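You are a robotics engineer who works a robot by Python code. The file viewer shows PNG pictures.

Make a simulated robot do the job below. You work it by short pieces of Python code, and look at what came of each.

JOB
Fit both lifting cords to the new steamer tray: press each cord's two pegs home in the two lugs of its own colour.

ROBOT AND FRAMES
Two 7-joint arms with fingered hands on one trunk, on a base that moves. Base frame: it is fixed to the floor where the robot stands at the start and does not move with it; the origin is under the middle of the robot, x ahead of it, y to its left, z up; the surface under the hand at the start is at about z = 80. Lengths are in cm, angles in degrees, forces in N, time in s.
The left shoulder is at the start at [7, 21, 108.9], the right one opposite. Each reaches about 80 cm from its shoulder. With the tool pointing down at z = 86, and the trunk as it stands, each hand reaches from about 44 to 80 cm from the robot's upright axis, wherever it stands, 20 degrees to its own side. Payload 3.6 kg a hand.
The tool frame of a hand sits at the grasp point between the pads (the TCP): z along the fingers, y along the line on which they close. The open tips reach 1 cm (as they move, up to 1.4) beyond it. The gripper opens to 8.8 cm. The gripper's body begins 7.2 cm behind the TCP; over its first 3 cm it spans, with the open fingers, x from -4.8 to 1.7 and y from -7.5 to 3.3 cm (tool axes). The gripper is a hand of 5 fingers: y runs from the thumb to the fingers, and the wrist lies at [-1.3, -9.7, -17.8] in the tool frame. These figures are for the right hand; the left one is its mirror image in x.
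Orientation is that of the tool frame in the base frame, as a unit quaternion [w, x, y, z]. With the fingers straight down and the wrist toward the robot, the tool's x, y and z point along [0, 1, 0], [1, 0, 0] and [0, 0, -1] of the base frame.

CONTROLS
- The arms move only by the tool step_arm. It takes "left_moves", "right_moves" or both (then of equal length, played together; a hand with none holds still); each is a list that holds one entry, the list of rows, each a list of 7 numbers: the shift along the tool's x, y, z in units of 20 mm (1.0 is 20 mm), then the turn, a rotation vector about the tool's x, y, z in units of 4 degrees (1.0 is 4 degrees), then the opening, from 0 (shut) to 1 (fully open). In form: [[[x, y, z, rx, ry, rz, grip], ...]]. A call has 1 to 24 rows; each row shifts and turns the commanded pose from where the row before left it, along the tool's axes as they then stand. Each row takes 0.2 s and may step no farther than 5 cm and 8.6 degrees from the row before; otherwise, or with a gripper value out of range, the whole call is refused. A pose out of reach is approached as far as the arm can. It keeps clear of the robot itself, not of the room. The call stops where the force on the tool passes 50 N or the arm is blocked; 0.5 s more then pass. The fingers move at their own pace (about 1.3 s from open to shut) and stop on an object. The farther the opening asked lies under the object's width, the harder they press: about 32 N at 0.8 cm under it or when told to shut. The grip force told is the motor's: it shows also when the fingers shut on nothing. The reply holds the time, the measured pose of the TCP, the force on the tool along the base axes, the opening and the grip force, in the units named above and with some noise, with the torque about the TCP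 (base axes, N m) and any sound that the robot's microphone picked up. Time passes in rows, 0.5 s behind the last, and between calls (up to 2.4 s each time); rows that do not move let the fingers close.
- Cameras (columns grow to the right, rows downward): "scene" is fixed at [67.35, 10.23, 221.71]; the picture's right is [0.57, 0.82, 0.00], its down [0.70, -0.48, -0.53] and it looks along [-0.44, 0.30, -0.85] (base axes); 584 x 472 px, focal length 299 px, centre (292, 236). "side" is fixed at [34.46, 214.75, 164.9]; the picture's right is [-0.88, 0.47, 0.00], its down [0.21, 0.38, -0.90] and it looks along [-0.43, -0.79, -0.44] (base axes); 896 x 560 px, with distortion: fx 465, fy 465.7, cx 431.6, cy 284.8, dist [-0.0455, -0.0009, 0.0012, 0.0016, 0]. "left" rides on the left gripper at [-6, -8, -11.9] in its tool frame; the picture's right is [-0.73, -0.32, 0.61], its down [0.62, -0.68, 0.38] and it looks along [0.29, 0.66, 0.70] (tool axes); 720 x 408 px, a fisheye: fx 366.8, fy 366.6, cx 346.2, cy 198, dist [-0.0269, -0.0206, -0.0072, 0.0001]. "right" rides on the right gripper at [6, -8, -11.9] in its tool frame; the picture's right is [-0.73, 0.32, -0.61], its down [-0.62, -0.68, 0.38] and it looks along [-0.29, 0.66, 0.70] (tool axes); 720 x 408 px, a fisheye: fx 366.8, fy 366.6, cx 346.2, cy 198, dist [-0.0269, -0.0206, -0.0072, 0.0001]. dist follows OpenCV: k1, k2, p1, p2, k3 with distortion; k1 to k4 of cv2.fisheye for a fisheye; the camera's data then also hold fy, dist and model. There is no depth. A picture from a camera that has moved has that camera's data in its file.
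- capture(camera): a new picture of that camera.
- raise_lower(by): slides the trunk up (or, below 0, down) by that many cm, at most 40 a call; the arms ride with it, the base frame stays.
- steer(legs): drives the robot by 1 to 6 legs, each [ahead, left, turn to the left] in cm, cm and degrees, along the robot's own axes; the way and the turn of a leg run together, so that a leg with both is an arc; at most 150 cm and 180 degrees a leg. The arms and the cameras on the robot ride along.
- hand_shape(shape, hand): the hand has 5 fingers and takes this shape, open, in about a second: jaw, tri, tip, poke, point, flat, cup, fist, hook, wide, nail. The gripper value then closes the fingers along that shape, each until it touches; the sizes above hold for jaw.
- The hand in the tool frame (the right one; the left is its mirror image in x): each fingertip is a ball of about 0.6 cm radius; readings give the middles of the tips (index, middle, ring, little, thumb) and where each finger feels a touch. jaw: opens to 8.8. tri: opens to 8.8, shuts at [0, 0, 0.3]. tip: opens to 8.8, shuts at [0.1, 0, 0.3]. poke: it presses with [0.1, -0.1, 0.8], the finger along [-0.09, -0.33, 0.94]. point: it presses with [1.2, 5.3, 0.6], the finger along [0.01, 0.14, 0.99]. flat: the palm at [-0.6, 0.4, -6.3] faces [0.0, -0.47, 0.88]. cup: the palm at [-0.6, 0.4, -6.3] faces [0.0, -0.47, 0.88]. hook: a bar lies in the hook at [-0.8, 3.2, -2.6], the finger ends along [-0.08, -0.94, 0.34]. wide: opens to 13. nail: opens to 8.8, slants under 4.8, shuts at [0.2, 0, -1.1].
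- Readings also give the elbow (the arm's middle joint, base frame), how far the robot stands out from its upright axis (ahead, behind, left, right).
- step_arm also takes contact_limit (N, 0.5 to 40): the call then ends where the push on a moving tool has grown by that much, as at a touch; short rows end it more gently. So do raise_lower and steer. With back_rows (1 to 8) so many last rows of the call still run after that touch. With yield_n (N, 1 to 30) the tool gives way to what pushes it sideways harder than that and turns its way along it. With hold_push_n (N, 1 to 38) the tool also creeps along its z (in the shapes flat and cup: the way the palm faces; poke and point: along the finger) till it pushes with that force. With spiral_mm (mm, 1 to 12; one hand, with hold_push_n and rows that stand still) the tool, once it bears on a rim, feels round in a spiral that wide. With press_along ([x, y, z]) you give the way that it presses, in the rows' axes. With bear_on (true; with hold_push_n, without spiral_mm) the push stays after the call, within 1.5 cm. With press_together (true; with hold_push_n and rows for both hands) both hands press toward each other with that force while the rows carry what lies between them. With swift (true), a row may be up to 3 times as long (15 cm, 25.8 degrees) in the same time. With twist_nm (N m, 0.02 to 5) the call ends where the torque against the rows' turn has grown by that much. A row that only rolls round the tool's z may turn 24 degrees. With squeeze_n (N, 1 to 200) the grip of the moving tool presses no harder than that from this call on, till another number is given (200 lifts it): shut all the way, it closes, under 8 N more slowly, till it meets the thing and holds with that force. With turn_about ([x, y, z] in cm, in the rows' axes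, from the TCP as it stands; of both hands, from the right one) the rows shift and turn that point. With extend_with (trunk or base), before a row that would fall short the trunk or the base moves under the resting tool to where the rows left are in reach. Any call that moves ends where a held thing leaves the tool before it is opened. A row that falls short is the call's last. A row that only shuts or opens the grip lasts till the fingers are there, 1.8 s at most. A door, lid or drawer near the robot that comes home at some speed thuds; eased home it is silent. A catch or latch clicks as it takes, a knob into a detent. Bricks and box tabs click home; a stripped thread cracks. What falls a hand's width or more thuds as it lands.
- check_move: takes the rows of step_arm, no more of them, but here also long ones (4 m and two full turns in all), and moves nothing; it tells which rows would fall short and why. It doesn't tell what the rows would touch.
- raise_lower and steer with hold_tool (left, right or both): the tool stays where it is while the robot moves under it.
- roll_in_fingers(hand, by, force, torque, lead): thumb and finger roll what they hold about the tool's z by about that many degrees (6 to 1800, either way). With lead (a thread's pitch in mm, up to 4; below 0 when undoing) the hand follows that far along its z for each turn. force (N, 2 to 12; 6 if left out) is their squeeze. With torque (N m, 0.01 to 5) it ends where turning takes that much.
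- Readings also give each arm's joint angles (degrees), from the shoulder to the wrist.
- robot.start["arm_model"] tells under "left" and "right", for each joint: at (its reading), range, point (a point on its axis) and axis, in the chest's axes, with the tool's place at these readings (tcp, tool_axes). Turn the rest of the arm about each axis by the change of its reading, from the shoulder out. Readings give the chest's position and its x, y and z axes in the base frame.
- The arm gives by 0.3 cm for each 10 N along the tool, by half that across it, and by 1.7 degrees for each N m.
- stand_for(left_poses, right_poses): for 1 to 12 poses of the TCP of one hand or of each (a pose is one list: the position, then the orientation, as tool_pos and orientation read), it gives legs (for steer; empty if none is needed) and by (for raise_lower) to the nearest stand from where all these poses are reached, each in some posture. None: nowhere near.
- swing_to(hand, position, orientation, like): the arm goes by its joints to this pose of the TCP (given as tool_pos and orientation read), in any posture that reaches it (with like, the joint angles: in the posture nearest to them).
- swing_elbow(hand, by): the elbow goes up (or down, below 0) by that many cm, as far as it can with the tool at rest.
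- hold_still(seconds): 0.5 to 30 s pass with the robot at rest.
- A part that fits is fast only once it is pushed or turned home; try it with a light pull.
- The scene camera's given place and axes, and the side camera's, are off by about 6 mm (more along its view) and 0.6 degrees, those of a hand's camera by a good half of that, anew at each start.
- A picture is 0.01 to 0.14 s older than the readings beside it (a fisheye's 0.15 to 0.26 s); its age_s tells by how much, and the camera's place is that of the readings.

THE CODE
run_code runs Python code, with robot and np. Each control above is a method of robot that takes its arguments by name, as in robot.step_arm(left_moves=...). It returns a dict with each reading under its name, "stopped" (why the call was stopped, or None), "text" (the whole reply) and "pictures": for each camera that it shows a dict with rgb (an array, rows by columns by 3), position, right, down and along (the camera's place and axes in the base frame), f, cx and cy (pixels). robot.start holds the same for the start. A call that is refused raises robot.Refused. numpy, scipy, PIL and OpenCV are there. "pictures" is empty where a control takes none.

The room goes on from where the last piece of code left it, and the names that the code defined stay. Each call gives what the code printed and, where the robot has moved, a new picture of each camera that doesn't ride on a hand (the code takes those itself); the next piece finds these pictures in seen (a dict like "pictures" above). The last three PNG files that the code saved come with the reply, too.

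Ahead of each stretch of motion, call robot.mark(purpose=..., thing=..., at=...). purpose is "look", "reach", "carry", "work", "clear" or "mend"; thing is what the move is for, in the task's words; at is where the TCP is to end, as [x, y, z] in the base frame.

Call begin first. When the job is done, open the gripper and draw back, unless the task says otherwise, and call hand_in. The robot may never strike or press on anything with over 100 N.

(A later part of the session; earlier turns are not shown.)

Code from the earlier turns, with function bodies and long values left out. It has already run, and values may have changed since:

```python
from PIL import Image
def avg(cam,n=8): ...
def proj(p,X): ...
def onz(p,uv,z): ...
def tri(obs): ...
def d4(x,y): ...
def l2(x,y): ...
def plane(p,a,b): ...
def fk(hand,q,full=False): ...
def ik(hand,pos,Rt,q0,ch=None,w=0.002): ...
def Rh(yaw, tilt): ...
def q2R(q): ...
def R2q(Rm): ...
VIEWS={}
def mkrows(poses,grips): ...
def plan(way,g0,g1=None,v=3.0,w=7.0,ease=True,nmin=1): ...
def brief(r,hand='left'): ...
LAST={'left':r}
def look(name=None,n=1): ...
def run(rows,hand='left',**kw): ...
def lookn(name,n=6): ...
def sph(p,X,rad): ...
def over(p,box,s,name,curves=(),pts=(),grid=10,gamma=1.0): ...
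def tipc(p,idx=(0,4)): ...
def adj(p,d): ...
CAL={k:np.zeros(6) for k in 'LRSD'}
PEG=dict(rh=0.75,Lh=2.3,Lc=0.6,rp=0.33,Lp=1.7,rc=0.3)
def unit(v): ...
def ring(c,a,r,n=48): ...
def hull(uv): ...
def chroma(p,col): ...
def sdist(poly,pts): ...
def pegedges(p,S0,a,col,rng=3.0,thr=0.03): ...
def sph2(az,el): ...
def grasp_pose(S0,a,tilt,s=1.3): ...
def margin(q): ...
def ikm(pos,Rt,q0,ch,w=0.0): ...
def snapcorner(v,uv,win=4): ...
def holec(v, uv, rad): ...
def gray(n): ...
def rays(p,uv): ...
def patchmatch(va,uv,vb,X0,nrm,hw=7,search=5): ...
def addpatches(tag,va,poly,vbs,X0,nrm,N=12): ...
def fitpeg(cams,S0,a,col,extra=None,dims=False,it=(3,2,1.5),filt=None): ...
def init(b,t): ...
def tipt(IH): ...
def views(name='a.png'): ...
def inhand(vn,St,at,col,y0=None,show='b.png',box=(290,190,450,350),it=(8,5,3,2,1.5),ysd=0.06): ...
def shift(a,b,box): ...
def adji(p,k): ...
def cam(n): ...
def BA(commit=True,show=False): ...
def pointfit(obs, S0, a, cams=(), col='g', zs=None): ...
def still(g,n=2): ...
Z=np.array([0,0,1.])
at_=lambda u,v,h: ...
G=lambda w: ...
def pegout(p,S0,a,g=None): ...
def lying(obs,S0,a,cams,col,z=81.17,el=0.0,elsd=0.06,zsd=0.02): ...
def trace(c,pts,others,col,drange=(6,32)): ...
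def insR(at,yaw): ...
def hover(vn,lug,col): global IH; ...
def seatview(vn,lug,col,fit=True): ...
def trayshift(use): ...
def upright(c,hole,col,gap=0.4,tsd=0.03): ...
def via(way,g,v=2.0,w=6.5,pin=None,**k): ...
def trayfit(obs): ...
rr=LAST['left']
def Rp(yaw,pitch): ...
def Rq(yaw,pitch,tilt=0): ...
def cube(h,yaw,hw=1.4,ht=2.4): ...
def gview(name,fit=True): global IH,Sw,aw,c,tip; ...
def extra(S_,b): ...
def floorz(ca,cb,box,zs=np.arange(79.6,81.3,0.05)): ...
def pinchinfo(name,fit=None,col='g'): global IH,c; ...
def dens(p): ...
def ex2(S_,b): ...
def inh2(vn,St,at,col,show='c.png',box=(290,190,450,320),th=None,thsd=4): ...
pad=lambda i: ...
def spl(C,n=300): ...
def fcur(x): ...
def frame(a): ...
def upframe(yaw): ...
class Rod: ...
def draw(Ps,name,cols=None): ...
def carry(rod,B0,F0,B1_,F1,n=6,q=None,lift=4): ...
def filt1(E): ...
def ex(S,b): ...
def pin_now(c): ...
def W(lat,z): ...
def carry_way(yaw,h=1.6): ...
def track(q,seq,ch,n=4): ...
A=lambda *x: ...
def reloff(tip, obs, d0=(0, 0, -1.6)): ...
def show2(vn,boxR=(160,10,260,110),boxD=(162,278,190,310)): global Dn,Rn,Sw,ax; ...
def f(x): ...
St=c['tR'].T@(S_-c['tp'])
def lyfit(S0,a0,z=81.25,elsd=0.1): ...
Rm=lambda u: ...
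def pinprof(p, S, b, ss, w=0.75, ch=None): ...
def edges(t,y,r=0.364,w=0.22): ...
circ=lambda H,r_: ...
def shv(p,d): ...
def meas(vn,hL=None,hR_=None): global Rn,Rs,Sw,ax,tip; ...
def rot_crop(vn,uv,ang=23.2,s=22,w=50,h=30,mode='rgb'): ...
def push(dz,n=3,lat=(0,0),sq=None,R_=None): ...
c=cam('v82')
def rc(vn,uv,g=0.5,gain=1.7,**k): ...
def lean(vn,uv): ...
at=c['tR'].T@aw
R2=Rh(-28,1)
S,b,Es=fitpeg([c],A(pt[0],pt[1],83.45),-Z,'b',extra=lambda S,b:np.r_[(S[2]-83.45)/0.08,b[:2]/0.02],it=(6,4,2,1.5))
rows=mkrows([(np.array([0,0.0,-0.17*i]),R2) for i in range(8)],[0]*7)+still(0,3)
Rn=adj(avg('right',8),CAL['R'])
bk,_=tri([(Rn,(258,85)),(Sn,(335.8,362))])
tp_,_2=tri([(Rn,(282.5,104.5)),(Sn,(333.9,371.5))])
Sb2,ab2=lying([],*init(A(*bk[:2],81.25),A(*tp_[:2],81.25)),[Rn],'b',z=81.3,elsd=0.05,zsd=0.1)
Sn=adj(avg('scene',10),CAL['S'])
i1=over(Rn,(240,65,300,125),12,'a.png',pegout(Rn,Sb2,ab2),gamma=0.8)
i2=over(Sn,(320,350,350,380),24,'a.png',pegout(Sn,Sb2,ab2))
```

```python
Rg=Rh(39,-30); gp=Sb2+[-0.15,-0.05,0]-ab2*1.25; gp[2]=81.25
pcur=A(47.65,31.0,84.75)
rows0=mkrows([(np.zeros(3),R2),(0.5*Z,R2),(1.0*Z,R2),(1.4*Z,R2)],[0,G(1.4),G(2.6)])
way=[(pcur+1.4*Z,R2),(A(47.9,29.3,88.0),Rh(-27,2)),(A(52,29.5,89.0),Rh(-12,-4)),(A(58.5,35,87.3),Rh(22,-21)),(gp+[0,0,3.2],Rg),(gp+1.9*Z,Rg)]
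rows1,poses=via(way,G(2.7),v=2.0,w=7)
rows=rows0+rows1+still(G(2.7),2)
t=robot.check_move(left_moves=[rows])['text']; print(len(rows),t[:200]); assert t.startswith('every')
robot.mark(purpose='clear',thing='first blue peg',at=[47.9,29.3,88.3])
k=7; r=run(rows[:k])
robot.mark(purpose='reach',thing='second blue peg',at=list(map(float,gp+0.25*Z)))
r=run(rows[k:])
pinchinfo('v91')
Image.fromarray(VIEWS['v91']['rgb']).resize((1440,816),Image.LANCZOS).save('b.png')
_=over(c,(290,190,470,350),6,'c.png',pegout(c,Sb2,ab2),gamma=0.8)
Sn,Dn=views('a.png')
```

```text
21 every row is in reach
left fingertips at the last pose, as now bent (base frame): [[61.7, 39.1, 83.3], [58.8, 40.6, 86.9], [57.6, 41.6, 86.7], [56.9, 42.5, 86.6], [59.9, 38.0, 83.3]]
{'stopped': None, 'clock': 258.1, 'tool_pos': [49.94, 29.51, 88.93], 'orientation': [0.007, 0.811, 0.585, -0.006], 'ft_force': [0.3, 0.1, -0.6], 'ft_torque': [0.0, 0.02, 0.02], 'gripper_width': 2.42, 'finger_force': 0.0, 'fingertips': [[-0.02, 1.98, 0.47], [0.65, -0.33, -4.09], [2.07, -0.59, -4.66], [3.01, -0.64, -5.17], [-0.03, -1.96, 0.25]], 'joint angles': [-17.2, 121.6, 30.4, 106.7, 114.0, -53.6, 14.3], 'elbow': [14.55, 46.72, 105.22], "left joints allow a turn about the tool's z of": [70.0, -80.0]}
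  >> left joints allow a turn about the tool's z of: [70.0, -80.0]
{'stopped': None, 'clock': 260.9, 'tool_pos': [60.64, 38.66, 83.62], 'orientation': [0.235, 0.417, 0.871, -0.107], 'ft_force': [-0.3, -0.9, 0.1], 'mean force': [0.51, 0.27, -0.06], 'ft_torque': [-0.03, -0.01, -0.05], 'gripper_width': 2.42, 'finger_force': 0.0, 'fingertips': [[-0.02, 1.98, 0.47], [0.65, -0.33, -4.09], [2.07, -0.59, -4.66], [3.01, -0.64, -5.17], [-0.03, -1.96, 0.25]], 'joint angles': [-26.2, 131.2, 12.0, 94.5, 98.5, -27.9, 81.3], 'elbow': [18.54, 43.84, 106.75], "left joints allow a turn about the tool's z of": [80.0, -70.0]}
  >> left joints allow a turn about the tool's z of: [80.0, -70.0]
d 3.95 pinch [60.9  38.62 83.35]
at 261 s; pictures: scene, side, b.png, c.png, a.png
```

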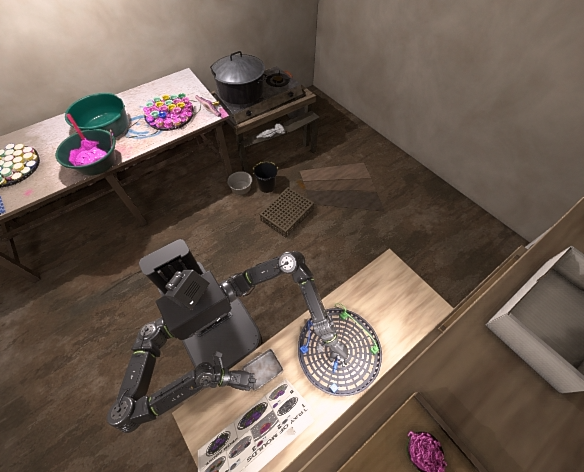

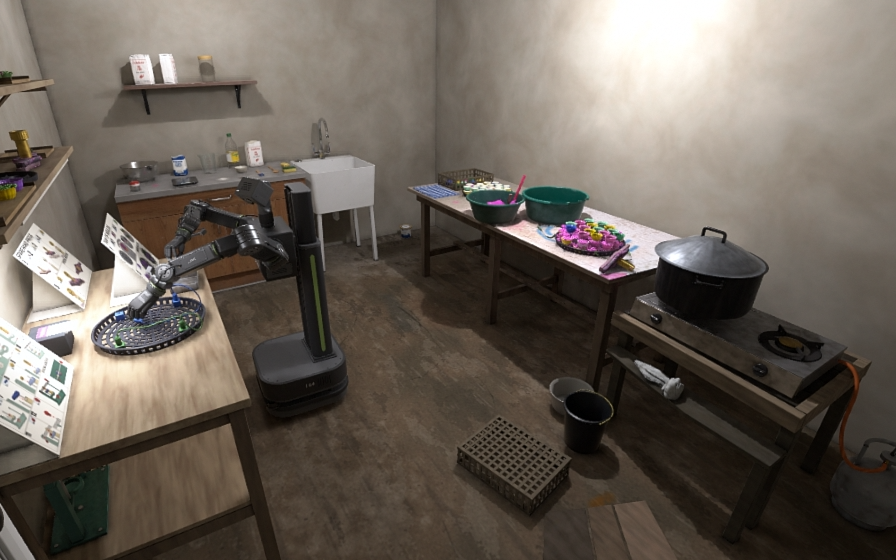

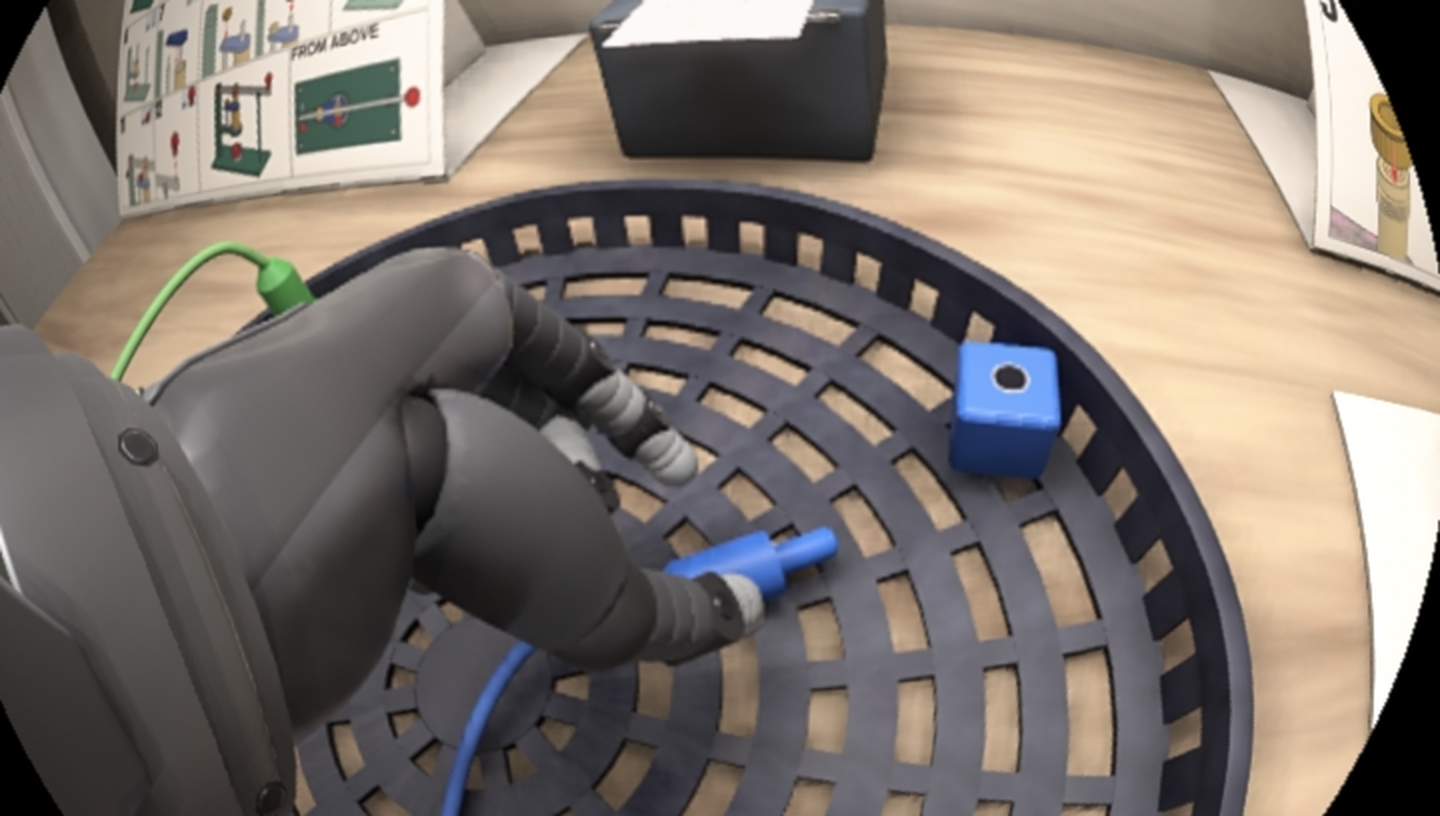

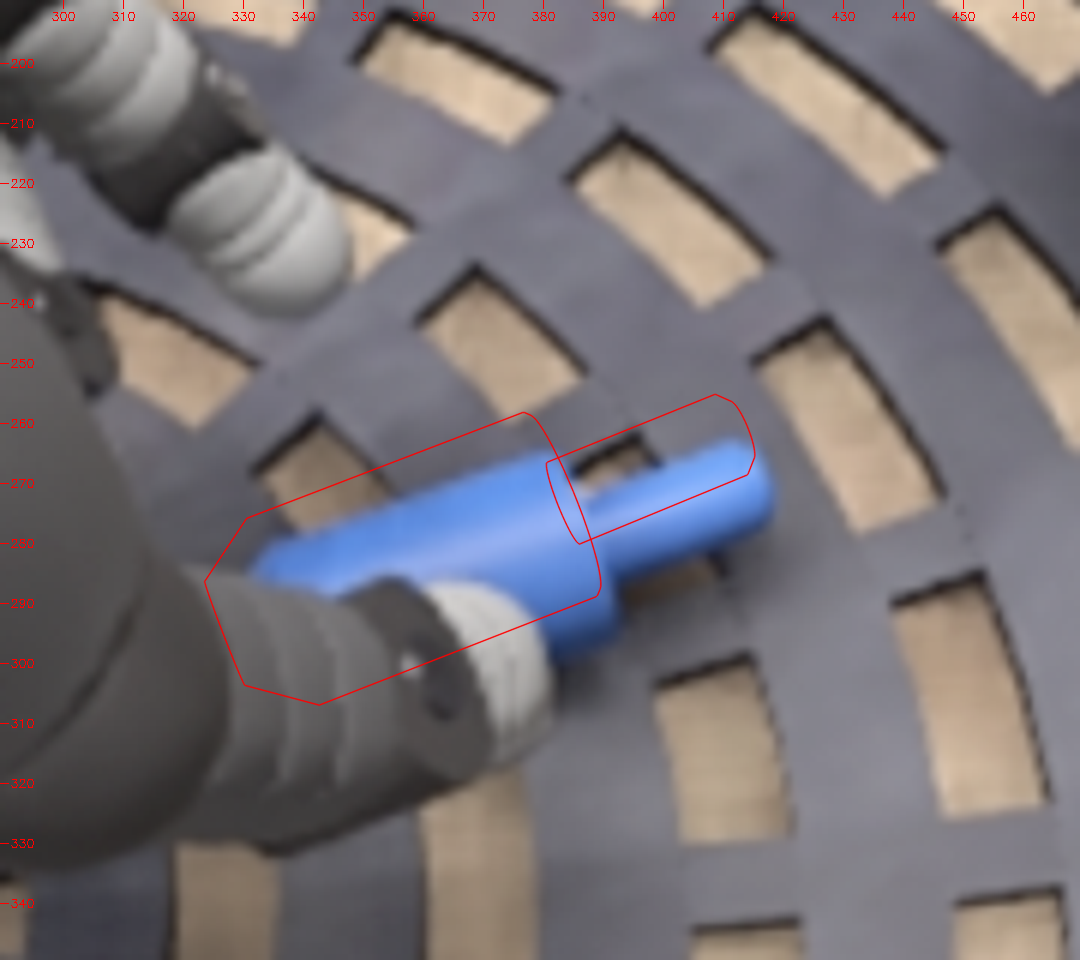

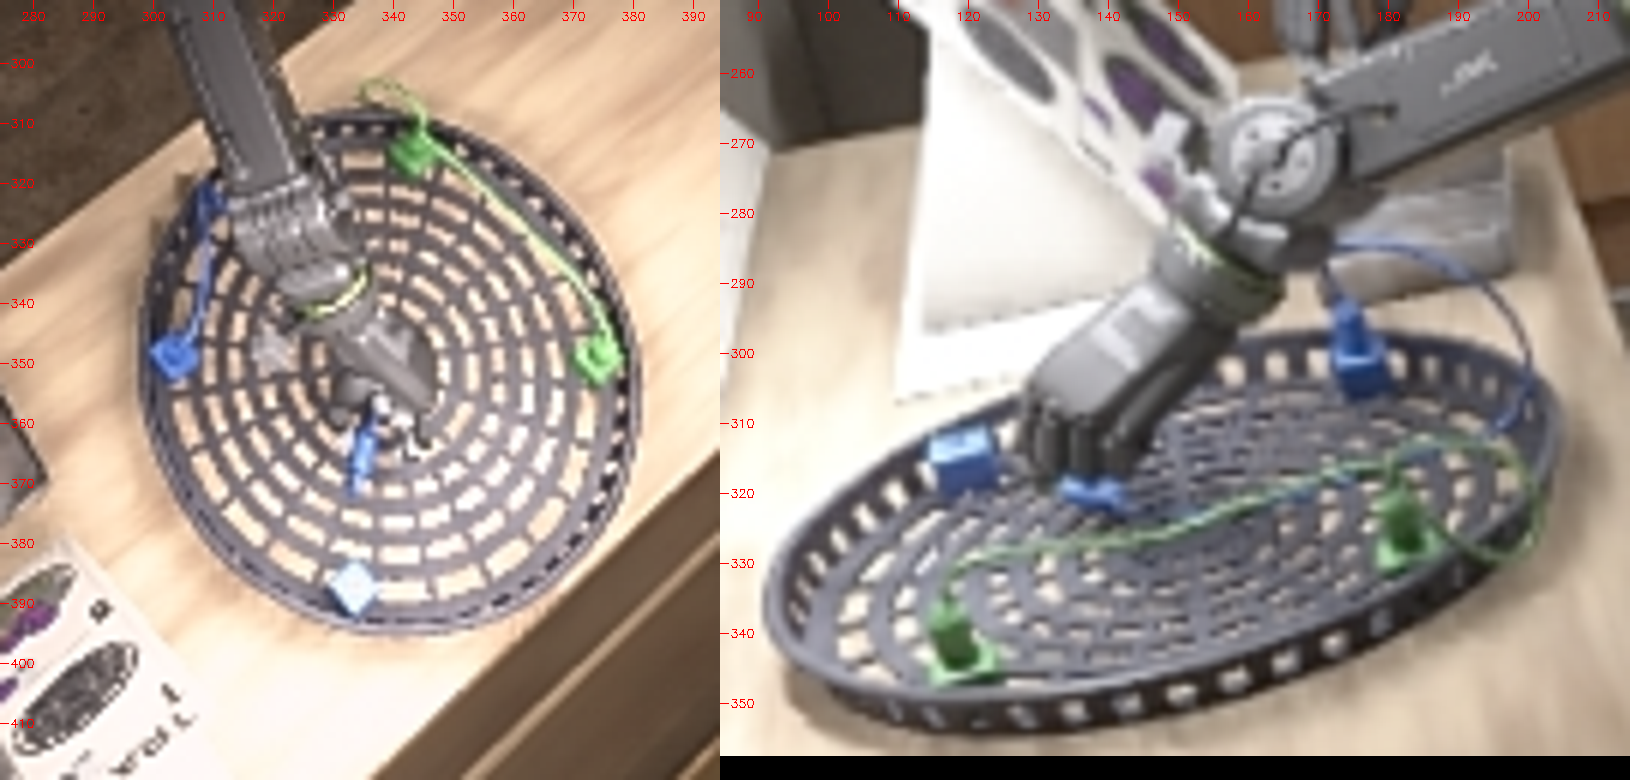

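```python
obs=[(c,PEG['Lp']-0.05,A(415,269.5),1.0),(c,0,A(387,280.5),1.0)]
S0=onz(c,(387,280.5),81.25); a0=unit(onz(c,(415,269.5),81.25)-S0)
Sb2,ab2,_=fitpeg([c],S0,a0,'b',extra=ex,it=(3,2,1.5),filt=filt1)
yaw=np.degrees(np.arctan2(ab2[0],-ab2[1])); print(yaw)
HF91=onz(c,holec('v91',(505,188.5),10),82.9); print('far hole',HF91)
Rg2=Rh(yaw,-30); pc=pin_now(c); pt=Sb2-ab2*1.25; pt[2]=81.33
rows,poses=via([(pc,Rg),(pt+1.1*Z,Rg2),(pt,Rg2)],G(2.3),v=0.6,w=5); rows+=still(G(2.3),2)
r=run(rows,contact_limit=5)
pinchinfo('v92')
Sb2,ab2=lyfit(Sb2,ab2,elsd=0.02)
_=over(c,(290,190,470,350),6,'c.png',pegout(c,Sb2,ab2),gamma=0.7)
Rn=adj(avg('right',10),CAL['R']); tips=np.array([c['tp']+c['tR']@c['tips'][i] for i in (0,4)])
u=proj(Rn,Sb2).ravel().astype(int); i1=over(Rn,(u[0]-30,u[1]-30,u[0]+30,u[1]+30),13,'b.png',pegout(Rn,Sb2,ab2),gamma=0.7,pts=[proj(Rn,tips)])
```

```text
fit S [61.46 37.26 81.23] a [ 0.59 -0.8  -0.02] med res 0.4 106 
36.51698099988228
far hole [66.98 32.21 82.9 ]
{'stopped': None, 'clock': 262.5, 'tool_pos': [60.56, 38.27, 81.53], 'orientation': [0.231, 0.434, 0.864, -0.112], 'ft_force': [-0.5, 0.8, 1.4], 'mean force': [-0.31, -0.01, 1.01], 'ft_torque': [-0.03, 0.04, -0.02], 'gripper_width': 2.14, 'finger_force': 0.0, 'fingertips': [[-0.02, 1.75, 0.43], [0.65, -0.33, -4.09], [2.07, -0.59, -4.66], [3.01, -0.64, -5.17], [0.0, -1.73, 0.29]], 'touch': [None, None, None, None, [0.63, -1.89, 0.94]], 'joint angles': [-28.2, 130.1, 11.9, 95.3, 96.9, -25.3, 80.7], 'elbow': [19.11, 44.02, 106.02], "left joints allow a turn about the tool's z of": [30.0, -80.0]}
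  >> left joints allow a turn about the tool's z of: [30.0, -80.0]
d 3.48 pinch [60.67 38.25 81.12]
4 [ 0.63 -0.16  0.65] 0.92 world [-0.28  0.09 -0.96]
fit S [61.33 37.07 81.25] a [ 0.56 -0.83 -0.  ] med res 0.46 155 
yaw 33.9 el -0.1 s -1.34 off lat 0.11 z -0.14
at 263 s; pictures: scene, side, c.png, b.png
```

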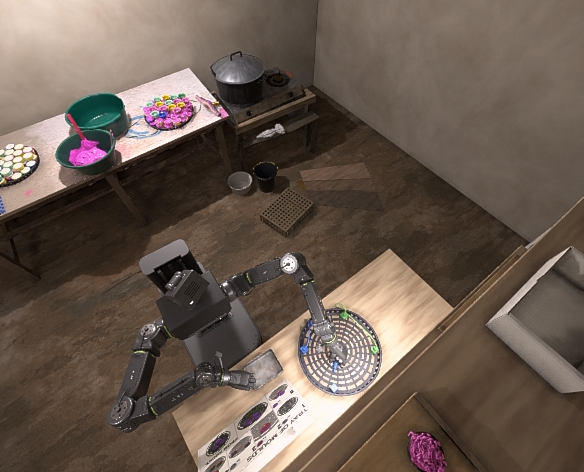

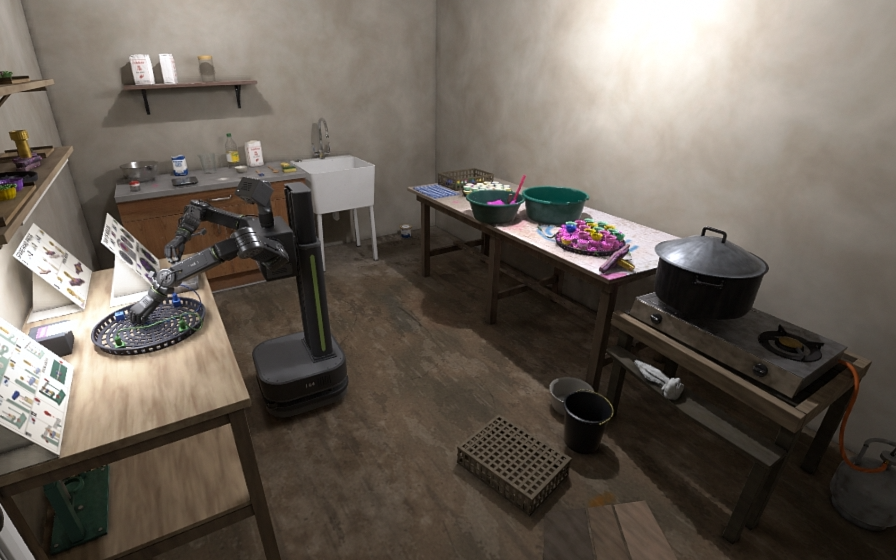

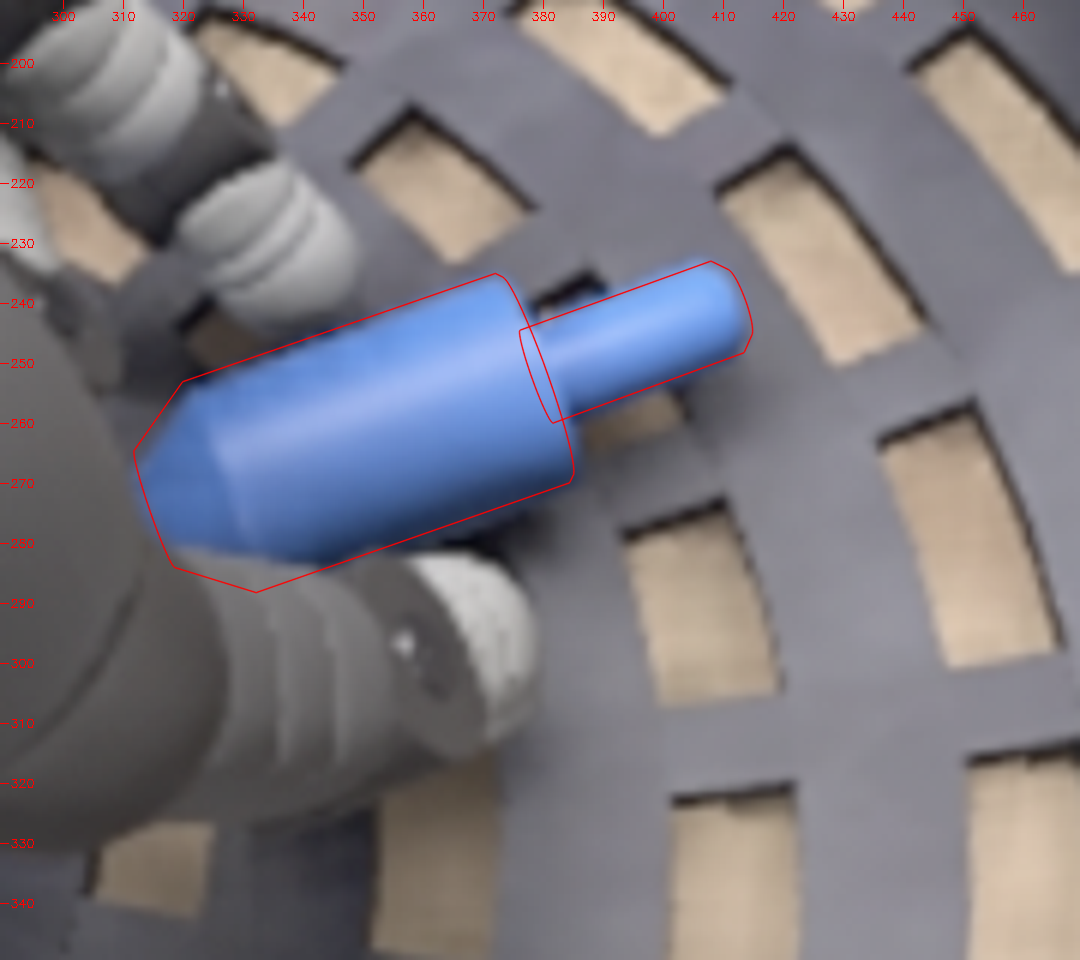

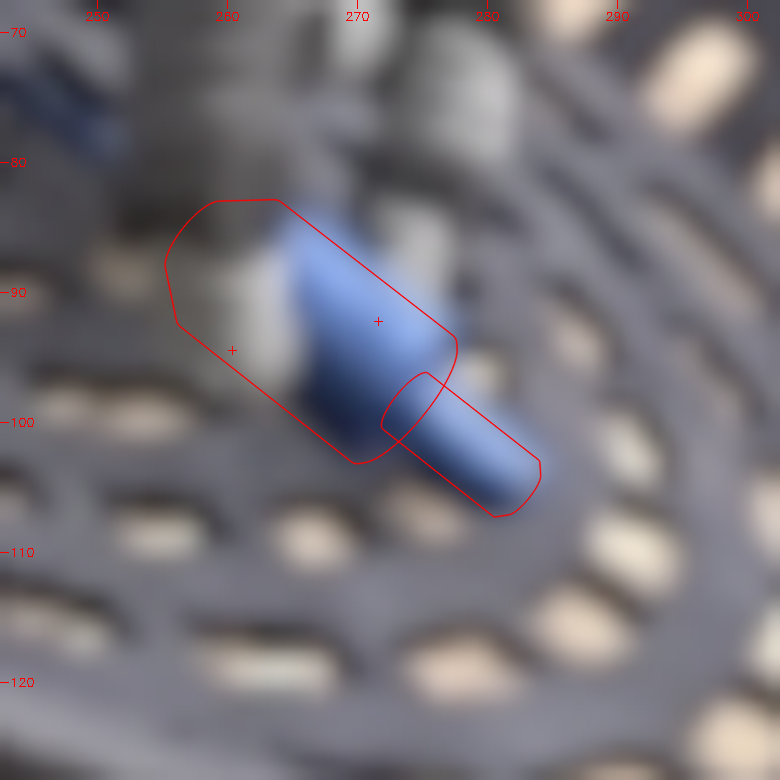

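```python
print(LAST['left']['text'])
pinchinfo('v93'); Sb2,ab2=lyfit(Sb2,ab2)
over(c,(260,160,480,340),5,'c.png',pegout(c,Sb2,ab2),gamma=0.7)
Image.fromarray(c['rgb']).save('a.png')
```

```text
clock: 262.5
left_tool_pos: [60.56, 38.27, 81.53]
left_orientation: [0.231, 0.434, 0.864, -0.112]
left_ft_force: [-0.5, 0.8, 1.4]
left_mean force: [-0.31, -0.01, 1.01]
left_ft_torque: [-0.03, 0.04, -0.02]
left_gripper_width: 2.14
left_finger_force: 0.0
left_shape: tip
left_fingertips: [[-0.02, 1.75, 0.43], [0.65, -0.33, -4.09], [2.07, -0.59, -4.66], [3.01, -0.64, -5.17], [0.0, -1.73, 0.29]]
left_touch: [-, -, -, -, [0.63, -1.89, 0.94]]
left_joint angles: [-28.2, 130.1, 11.9, 95.3, 96.9, -25.3, 80.7]
left_elbow: [19.11, 44.02, 106.02]
right_tool_pos: [45.18, 6.29, 88.73]
right_orientation: [0.006, 0.364, 0.909, 0.204]
right_ft_force: [0.2, -1.1, 0.2]
right_mean force: [-0.26, -0.46, 0.24]
right_ft_torque: [0.03, 0.0, 0.0]
right_gripper_width: 0.01
right_finger_force: 10.5
right_shape: jaw
right_fingertips: [[0.61, 0.37, 0.41], [-1.0, 0.24, 0.32], [-2.31, 0.31, 0.02], [-3.62, 0.42, -0.97], [-0.04, 0.03, 0.06]]
right_joint angles: [110.2, 35.1, -87.8, 120.5, 70.1, -46.7, 58.7]
right_elbow: [32.21, -36.67, 98.48]
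left joints allow a turn about the tool's z of: [30.0, -80.0]
trunk travel left (down, up): [-42.8, 51.2]
robot x, y, heading: [-0.45, -0.07, -0.0]
stands out: [63.4, 26.7, 51.4, 42.2]
chest position: [0.2, -0.02, 89.11]
chest axes: [[1.0, 0.0001, -0.0023], [-0.0001, 1.0, -0.0009], [0.0023, 0.0009, 1.0]]
d 3.48 pinch [60.67 38.25 81.12]
4 [ 0.63 -0.16  0.65] 0.92 world [-0.28  0.09 -0.96]
fit S [61.37 37.08 81.19] a [ 0.58 -0.81 -0.05] med res 0.52 154 
yaw 35.7 el -2.9 s -1.35 off lat 0.12 z -0.14
at 263 s; pictures: c.png, a.png
```

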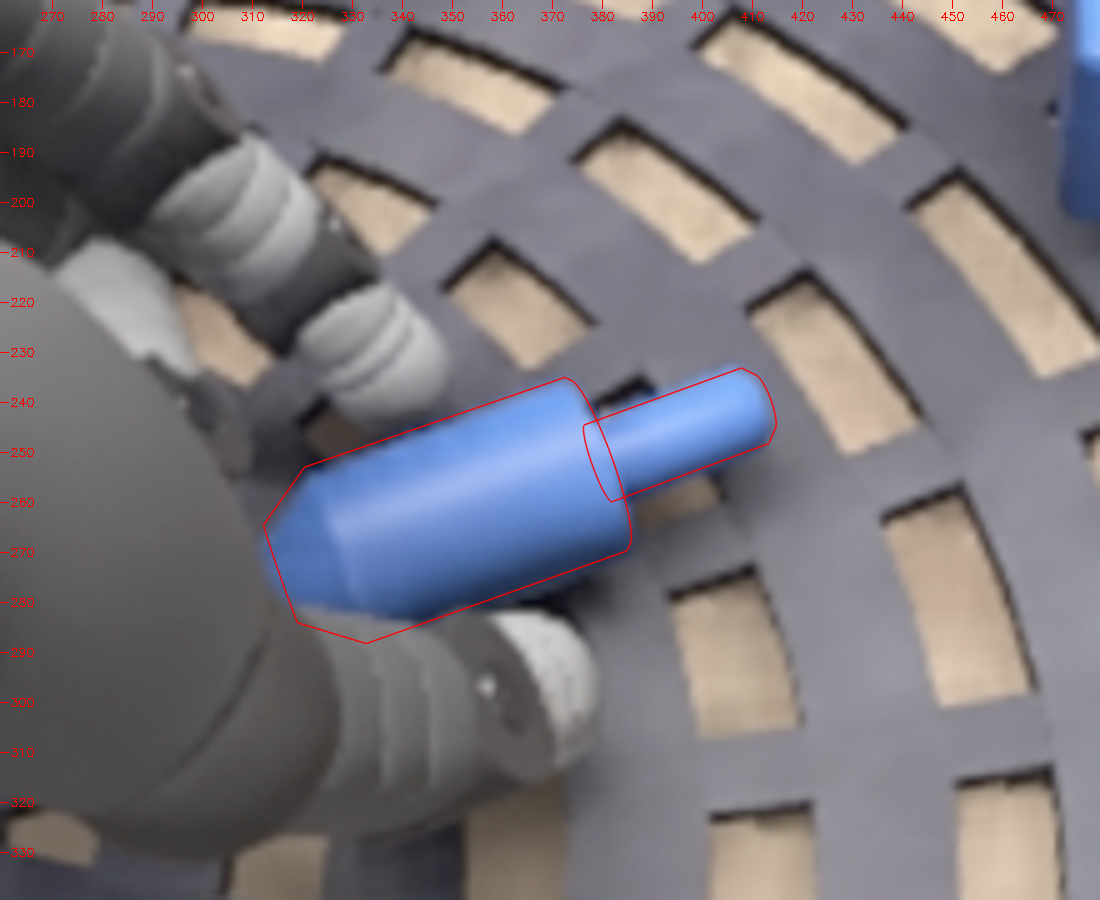

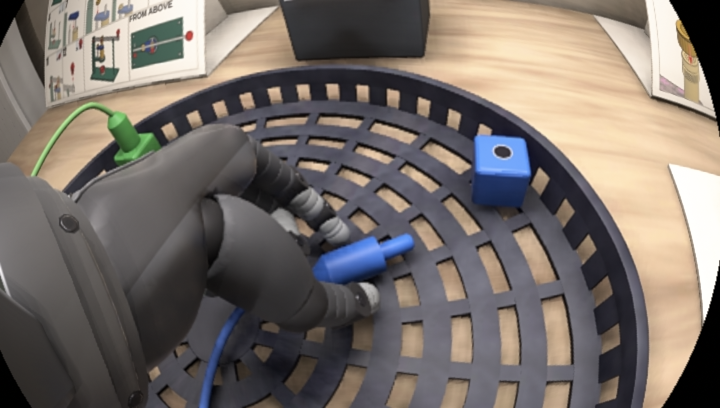

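```python
Fr=frame(unit(A(ab2[0],ab2[1],0)))
d=Fr[:,0]*-0.11+Fr[:,1]*0.12+Z*0.09
Rg3=Rh(35.2,-30)
p0=A(*LAST['left']['left_tool_pos'])
robot.mark(purpose='reach',thing='second blue peg',at=[float(v) for v in p0+d])
rows=mkrows([(A(0,0,0),Rg2),(d,Rg3)],[G(2.3)])+still(G(2.3),1)+still(0,6)
r=run(rows,squeeze_n=7)
pinchinfo('v94'); Sb2,ab2=lyfit(Sb2,ab2,elsd=0.2)
over(c,(260,160,480,340),5,'c.png',pegout(c,Sb2,ab2),gamma=0.7)
```

```text
{'stopped': None, 'clock': 265.0, 'tool_pos': [60.62, 38.17, 81.49], 'orientation': [0.23, 0.445, 0.858, -0.116], 'ft_force': [-0.4, 0.2, 0.0], 'mean force': [-0.04, 0.04, 0.33], 'ft_torque': [-0.05, 0.0, 0.02], 'gripper_width': 1.05, 'finger_force': 3.4, 'fingertips': [[-0.11, 1.0, 0.39], [0.65, -0.24, -4.52], [2.08, -0.49, -5.18], [3.13, -0.54, -5.67], [-0.09, -1.66, 0.26]], 'touch': [[-0.07, 0.59, 0.45], None, None, None, [-0.1, -1.11, 0.3]], 'joint angles': [-28.7, 129.0, 13.2, 94.8, 98.6, -25.8, 77.0], 'elbow': [19.2, 44.54, 105.45], "left joints allow a turn about the tool's z of": [70.0, -80.0]}
  >> left joints allow a turn about the tool's z of: [70.0, -80.0]
d 2.66 pinch [60.45 37.84 81.23]
0 [ 0.04 -0.41  0.06] 0.42 world [-0.81 -0.56 -0.18]
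4 [-0.01  0.55  0.04] 0.55 world [ 0.84  0.53 -0.05]
fit S [61.19 36.9  81.17] a [ 0.55 -0.83 -0.07] med res 0.54 125 
yaw 33.6 el -4.2 s -1.2 off lat -0.1 z -0.02
at 265 s; pictures: scene, side, c.png
```

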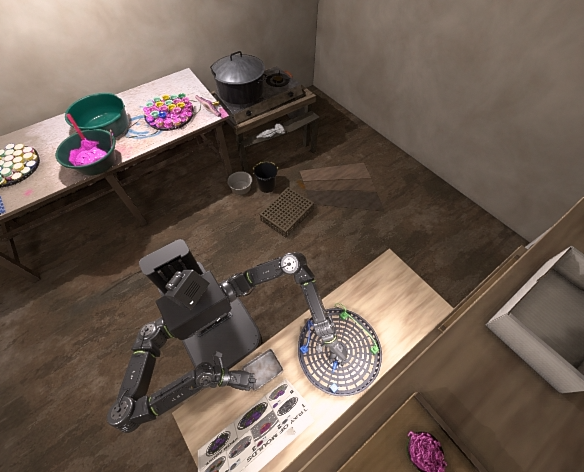

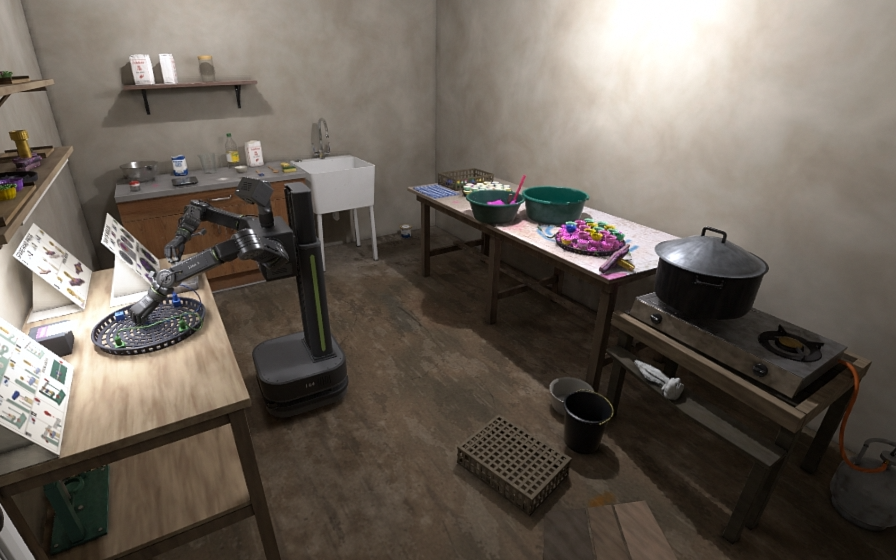

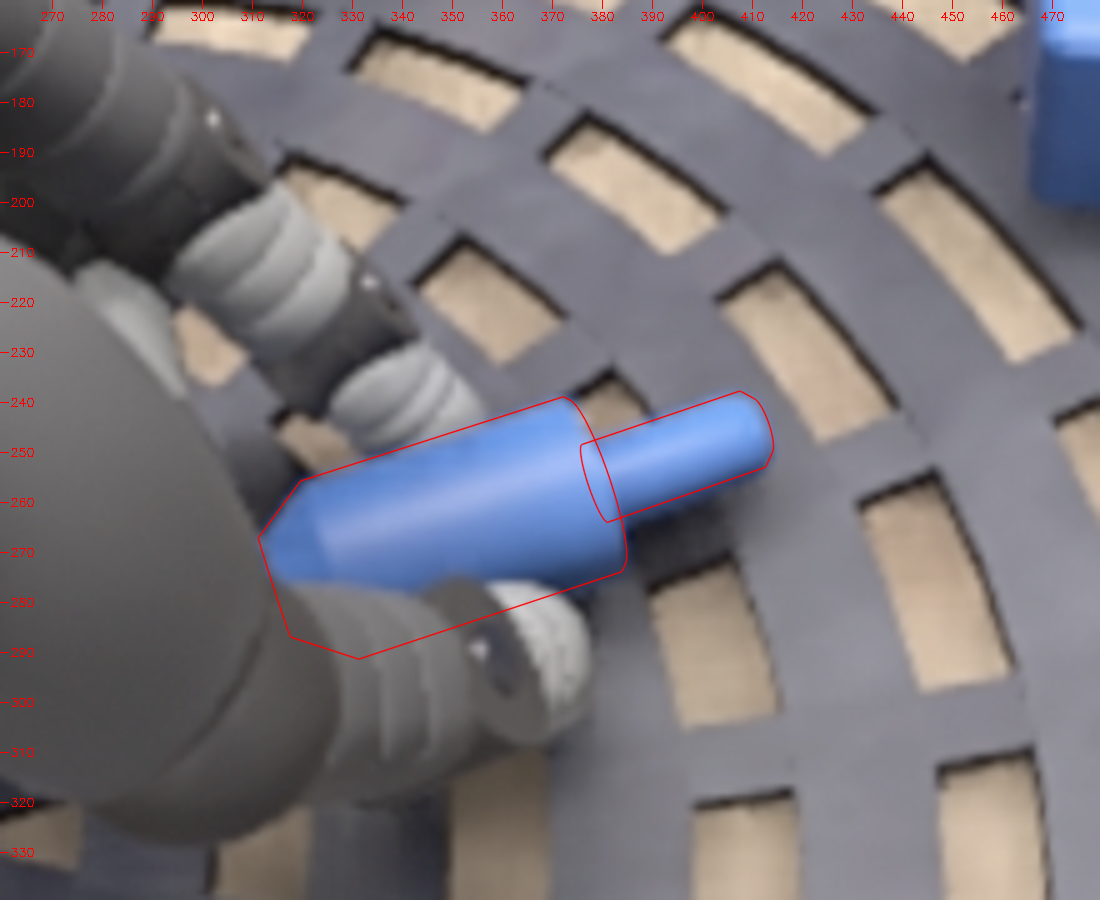

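```python
rr=robot.capture(camera='left'); print({k:rr[k] for k in ['clock','left_finger_force','left_fingertips','left_touch','left_tool_pos','left_gripper_width']})
LAST['left']=rr
pinchinfo('v95'); Sb2,ab2=lyfit(Sb2,ab2,elsd=0.2)
St=c['tR'].T@(Sb2-c['tp']); at=c['tR'].T@ab2
IH=inh2('v95',St,at,'b',th=61,thsd=3,box=(280,200,440,320))
```

```text
Traceback (most recent call last):
  File "code204", line 1, in <module>
    rr=robot.capture(camera='left'); print({k:rr[k] for k in ['clock','left_finger_force','left_fingertips','left_touch','left_tool_pos','left_gripper_width']})
                                              ~~^^^
KeyError: 'clock'
at 265 s; pictures: none, as the robot has not moved
```

```python
r=run(still(0,2))
pinchinfo('v95'); Sb2,ab2=lyfit(Sb2,ab2,elsd=0.2)
St=c['tR'].T@(Sb2-c['tp']); at=c['tR'].T@ab2
IH=inh2('v95',St,at,'b',th=61,thsd=3,box=(280,200,440,320))
```

```text
{'stopped': None, 'clock': 265.5, 'tool_pos': [60.62, 38.17, 81.48], 'orientation': [0.23, 0.445, 0.858, -0.116], 'ft_force': [-0.4, 0.3, 0.0], 'mean force': [0.14, 0.19, -0.43], 'ft_torque': [-0.02, -0.04, 0.01], 'gripper_width': 1.06, 'finger_force': 3.1, 'fingertips': [[-0.11, 1.0, 0.39], [0.65, -0.24, -4.52], [2.08, -0.49, -5.18], [3.13, -0.54, -5.67], [-0.09, -1.66, 0.26]], 'touch': [[-0.05, 0.59, 0.46], None, None, None, [-0.06, -1.05, 0.23]], 'joint angles': [-28.7, 129.0, 13.2, 94.8, 98.6, -25.8, 77.0], 'elbow': [19.2, 44.54, 105.45], "left joints allow a turn about the tool's z of": [70.0, -80.0]}
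  >> left joints allow a turn about the tool's z of: [70.0, -80.0]
d 2.66 pinch [60.45 37.84 81.23]
0 [ 0.06 -0.41  0.07] 0.42 world [-0.82 -0.53 -0.22]
4 [ 0.03  0.61 -0.03] 0.61 world [0.78 0.63 0.02]
fit S [61.2  36.9  81.17] a [ 0.56 -0.83 -0.07] med res 0.46 126 
yaw 33.8 el -4.1 s -1.2 off lat -0.09 z -0.02
fit S [61.13 36.88 81.28] a [ 0.56 -0.82 -0.08] med res 0.45 122 
in hand S [-1.14 -0.34  0.87] a [-0.83 -0.02  0.56] theta 55.8 pinch s -1.17 off [ 0.07 -0.01  0.11] tip [-2.47 -0.37  1.78]
at 266 s; pictures: scene, side, c.png
```

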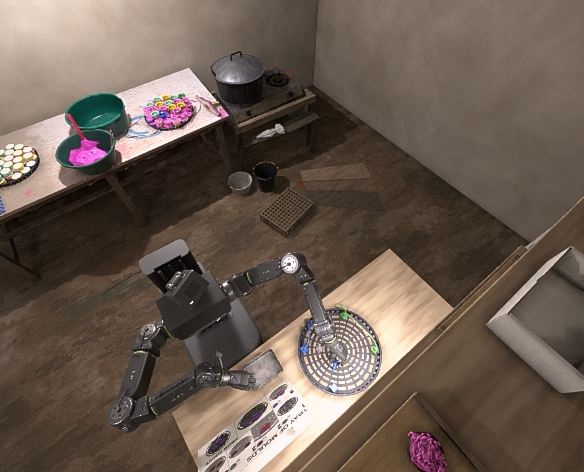

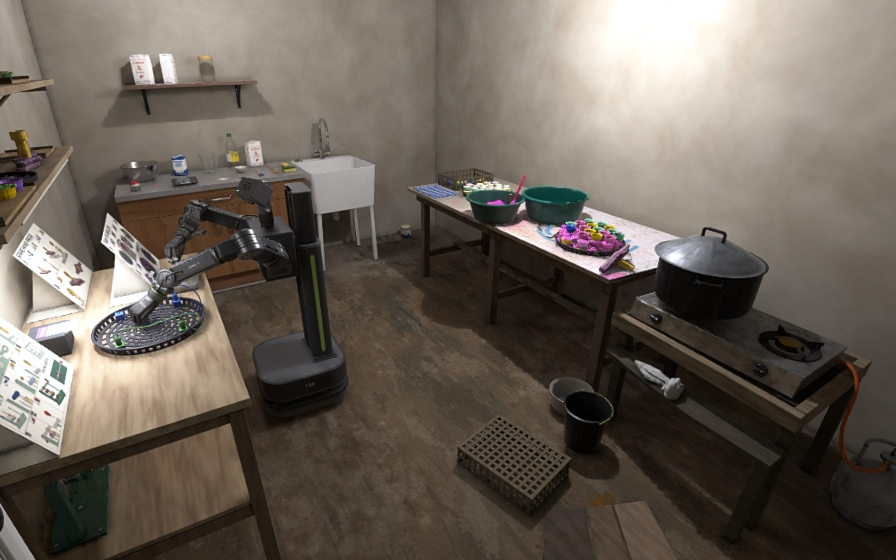

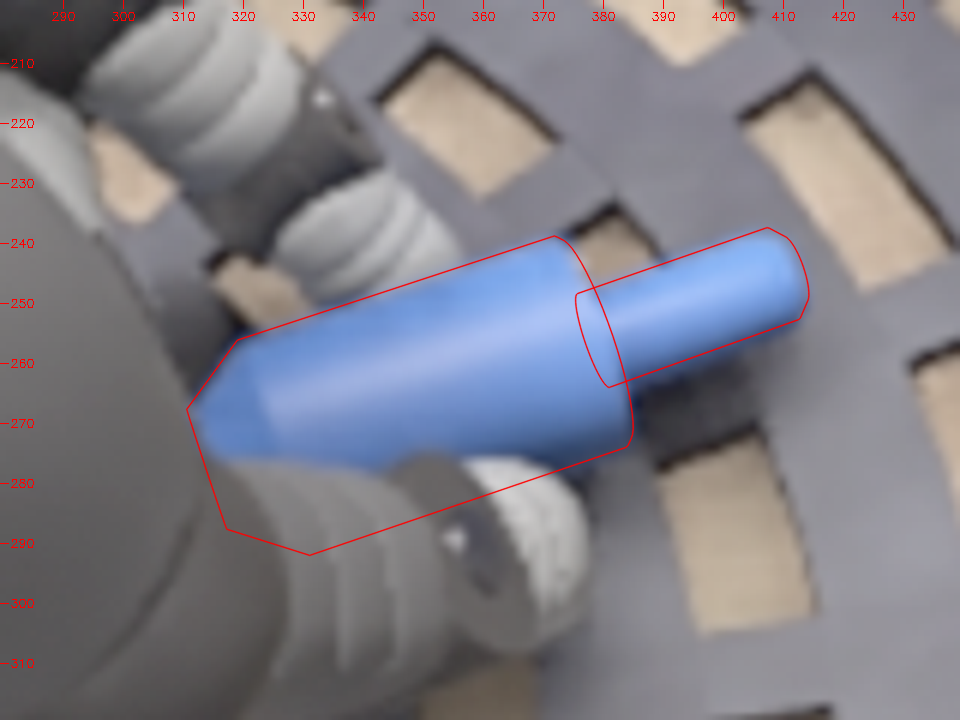

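```python
for k,v in VIEWS.items():
    if 'r' in v and k.startswith('v') and k[1:].isdigit() and int(k[1:])>=55:
        r_=v['r']; t=np.array(r_['left_fingertips'])
        print(k,r_['clock'],'F',r_['left_finger_force'],'w',r_['left_gripper_width'],'d',np.linalg.norm(t[0]-t[4]).round(2),t[0],t[4],t[1])
```

```text
v55 168.2 F 7.8 w 1.05 d 2.53 [-0.06  1.24  0.44] [ 0.05 -1.28  0.25] [ 0.73 -0.19 -4.97]
v56 170.2 F 6.9 w 1.1 d 2.46 [0.   1.31 0.41] [ 0.18 -1.13  0.2 ] [ 0.73 -0.19 -4.97]
v57 170.2 F 6.9 w 1.1 d 2.46 [0.   1.31 0.41] [ 0.18 -1.13  0.2 ] [ 0.73 -0.19 -4.97]
v58 172.2 F 11.8 w 0.65 d 2.09 [-0.02  1.06  0.39] [ 0.67 -0.9   0.21] [ 0.73 -0.19 -4.97]
v59 175.7 F 0.0 w 2.83 d 4.0 [-0.02  1.96  0.3 ] [-0.03 -2.04  0.24] [ 0.77 -0.33 -3.99]
v60 177.5 F 5.1 w 1.07 d 1.37 [-0.08  0.7   0.22] [-0.05 -0.66  0.1 ] [ 0.71 -0.28 -4.37]
v61 180.5 F 5.2 w 1.1 d 1.66 [-0.03  0.97  0.3 ] [ 0.66 -0.52  0.06] [ 0.66 -0.27 -4.28]
v62 184.0 F 0.0 w 1.94 d 2.89 [-0.03  1.4   0.25] [ 0.02 -1.49  0.23] [ 0.7  -0.3  -3.96]
v63 186.2 F 5.3 w 1.15 d 1.92 [-0.07  0.97  0.31] [-0.09 -0.95  0.19] [ 0.65 -0.27 -4.49]
v64 189.2 F 5.6 w 1.26 d 2.16 [-0.14  1.12  0.3 ] [-0.03 -1.04  0.23] [ 0.64 -0.25 -4.39]
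v65 191.2 F 4.7 w 1.22 d 2.16 [-0.14  1.12  0.3 ] [-0.03 -1.04  0.23] [ 0.64 -0.25 -4.39]
v66 193.1 F 4.7 w 1.34 d 2.3 [-0.1   1.26  0.33] [-0.03 -1.04  0.23] [ 0.64 -0.25 -4.39]
v67 197.9 F 4.9 w 1.18 d 2.01 [-0.11  0.97  0.29] [-0.03 -1.04  0.23] [ 0.64 -0.25 -4.39]
v68 200.6 F 0.0 w 2.89 d 4.09 [0.08 2.03 0.4 ] [-0.03 -2.05  0.19] [ 0.75 -0.3  -3.95]
v69 203.3 F 0.0 w 2.89 d 4.09 [0.08 2.03 0.4 ] [-0.03 -2.05  0.19] [ 0.75 -0.3  -3.95]
v70 205.8 F 0.0 w 1.81 d 3.38 [0.02 1.72 0.4 ] [ 0.   -1.66  0.26] [ 0.67 -0.31 -3.94]
v71 208.4 F 7.0 w 1.02 d 2.31 [-0.07  1.08  0.4 ] [ 0.   -1.22  0.2 ] [ 0.71 -0.27 -4.85]
v72 212.8 F 6.8 w 1.07 d 2.33 [-0.07  1.08  0.4 ] [-0.1  -1.24  0.2 ] [ 0.71 -0.18 -4.92]
v73 216.1 F 7.1 w 0.97 d 2.42 [-0.09  1.11  0.43] [ 0.01 -1.31  0.35] [ 0.71 -0.18 -4.92]
v74 218.0 F 7.2 w 0.91 d 1.93 [-0.03  0.84  0.37] [-0.48 -1.02  0.14] [ 0.71 -0.18 -4.92]
v75 222.6 F 6.8 w 1.08 d 1.92 [-0.11  0.84  0.3 ] [-0.07 -1.07  0.15] [ 0.71 -0.18 -4.92]
v76 225.4 F 0.0 w 2.17 d 3.38 [-0.06  1.74  0.28] [-0.03 -1.64  0.29] [ 0.65 -0.29 -3.99]
v77 227.1 F 0.0 w 2.36 d 3.5 [-0.06  1.74  0.28] [-0.02 -1.76  0.16] [ 0.65 -0.29 -3.99]
v78 229.3 F 6.7 w 1.33 d 2.36 [0.02 1.18 0.26] [ 0.02 -1.18  0.22] [ 0.63 -0.3  -4.77]
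v79 234.0 F 7.0 w 1.31 d 2.41 [-0.12  1.24  0.32] [-0.16 -1.17  0.21] [ 0.72 -0.16 -4.95]
v80 235.1 F 7.2 w 1.31 d 2.41 [-0.12  1.24  0.32] [-0.16 -1.17  0.21] [ 0.72 -0.16 -4.95]
v81 237.3 F 7.1 w 1.3 d 2.47 [-0.12  1.24  0.32] [ 0.01 -1.22  0.15] [ 0.72 -0.16 -4.95]
v82 238.5 F 10.5 w 1.22 d 2.44 [0.01 1.17 0.37] [ 0.08 -1.26  0.23] [ 0.72 -0.16 -4.95]
v83 239.9 F 7.4 w 1.26 d 2.41 [0.04 1.23 0.33] [ 0.05 -1.17  0.13] [ 0.72 -0.16 -4.95]
v84 241.2 F 7.3 w 1.27 d 2.42 [0.04 1.23 0.33] [-0.1  -1.18  0.18] [ 0.72 -0.16 -4.95]
v85 242.3 F 9.1 w 1.14 d 2.42 [0.04 1.23 0.33] [-0.1  -1.18  0.18] [ 0.72 -0.16 -4.95]
v86 245.1 F 8.3 w 1.15 d 2.49 [-0.07  1.34  0.36] [ 0.13 -1.13  0.17] [ 0.72 -0.16 -4.95]
v87 247.0 F 9.1 w 1.32 d 2.41 [0.02 1.2  0.37] [ 0.02 -1.2   0.19] [ 0.72 -0.16 -4.95]
v88 250.9 F 0.1 w 1.86 d 3.08 [0.05 1.46 0.3 ] [-0.05 -1.62  0.26] [ 0.66 -0.29 -4.02]
v89 254.0 F 5.0 w 1.27 d 2.19 [-0.1   1.05  0.33] [ 0.01 -1.13  0.17] [ 0.71 -0.23 -4.3 ]
v90 256.1 F 5.1 w 1.38 d 2.2 [-0.1   1.05  0.33] [ 0.09 -1.14  0.27] [ 0.71 -0.23 -4.3 ]
v91 260.9 F 0.0 w 2.42 d 3.95 [-0.02  1.98  0.47] [-0.03 -1.96  0.25] [ 0.65 -0.33 -4.09]
v92 262.5 F 0.0 w 2.14 d 3.48 [-0.02  1.75  0.43] [ 0.   -1.73  0.29] [ 0.65 -0.33 -4.09]
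v93 262.5 F 0.0 w 2.14 d 3.48 [-0.02  1.75  0.43] [ 0.   -1.73  0.29] [ 0.65 -0.33 -4.09]
v94 265.0 F 3.4 w 1.05 d 2.66 [-0.11  1.    0.39] [-0.09 -1.66  0.26] [ 0.65 -0.24 -4.52]
v95 265.5 F 3.1 w 1.06 d 2.66 [-0.11  1.    0.39] [-0.09 -1.66  0.26] [ 0.65 -0.24 -4.52]
at 266 s; pictures: none, as the robot has not moved
```

```python
robot.mark(purpose='carry',thing='second blue peg',at=[60.62,38.17,81.8])
rows=mkrows([(A(0,0,0),Rg3),(Z*0.15,Rg3),(Z*0.3,Rg3)],[0,0])+still(0,4)
r=run(rows,squeeze_n=7.5)
pinchinfo('v96')
IH=inh2('v96',IH[0],IH[1],'b',th=58,thsd=5,box=(280,200,440,320))
```

```text
{'stopped': None, 'clock': 266.8, 'tool_pos': [60.47, 38.16, 81.88], 'orientation': [0.23, 0.445, 0.858, -0.116], 'ft_force': [-0.8, 1.1, 0.4], 'mean force': [-0.12, 0.01, -0.03], 'ft_torque': [-0.03, 0.01, 0.02], 'gripper_width': 1.06, 'finger_force': 3.7, 'fingertips': [[-0.11, 1.0, 0.39], [0.65, -0.24, -4.52], [2.08, -0.49, -5.18], [3.13, -0.54, -5.67], [-0.09, -1.66, 0.26]], 'touch': [[-0.13, 0.58, 0.35], None, None, None, [-0.12, -1.04, 0.39]], 'joint angles': [-28.4, 128.9, 13.4, 94.8, 98.9, -26.2, 76.7], 'elbow': [18.93, 44.61, 105.29], "left joints allow a turn about the tool's z of": [80.0, -80.0]}
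  >> left joints allow a turn about the tool's z of: [80.0, -80.0]
d 2.66 pinch [60.54 37.8  81.55]
0 [-0.02 -0.42 -0.04] 0.42 world [-0.82 -0.57  0.1 ]
4 [-0.03  0.62  0.13] 0.63 world [ 0.88  0.45 -0.15]
fit S [61.22 36.83 81.57] a [ 0.56 -0.82 -0.08] med res 0.45 131 
in hand S [-1.14 -0.34  0.89] a [-0.82 -0.01  0.57] theta 55.4 pinch s -1.18 off [ 0.07 -0.01  0.1 ] tip [-2.47 -0.37  1.8 ]
at 267 s; pictures: scene, side, c.png
```

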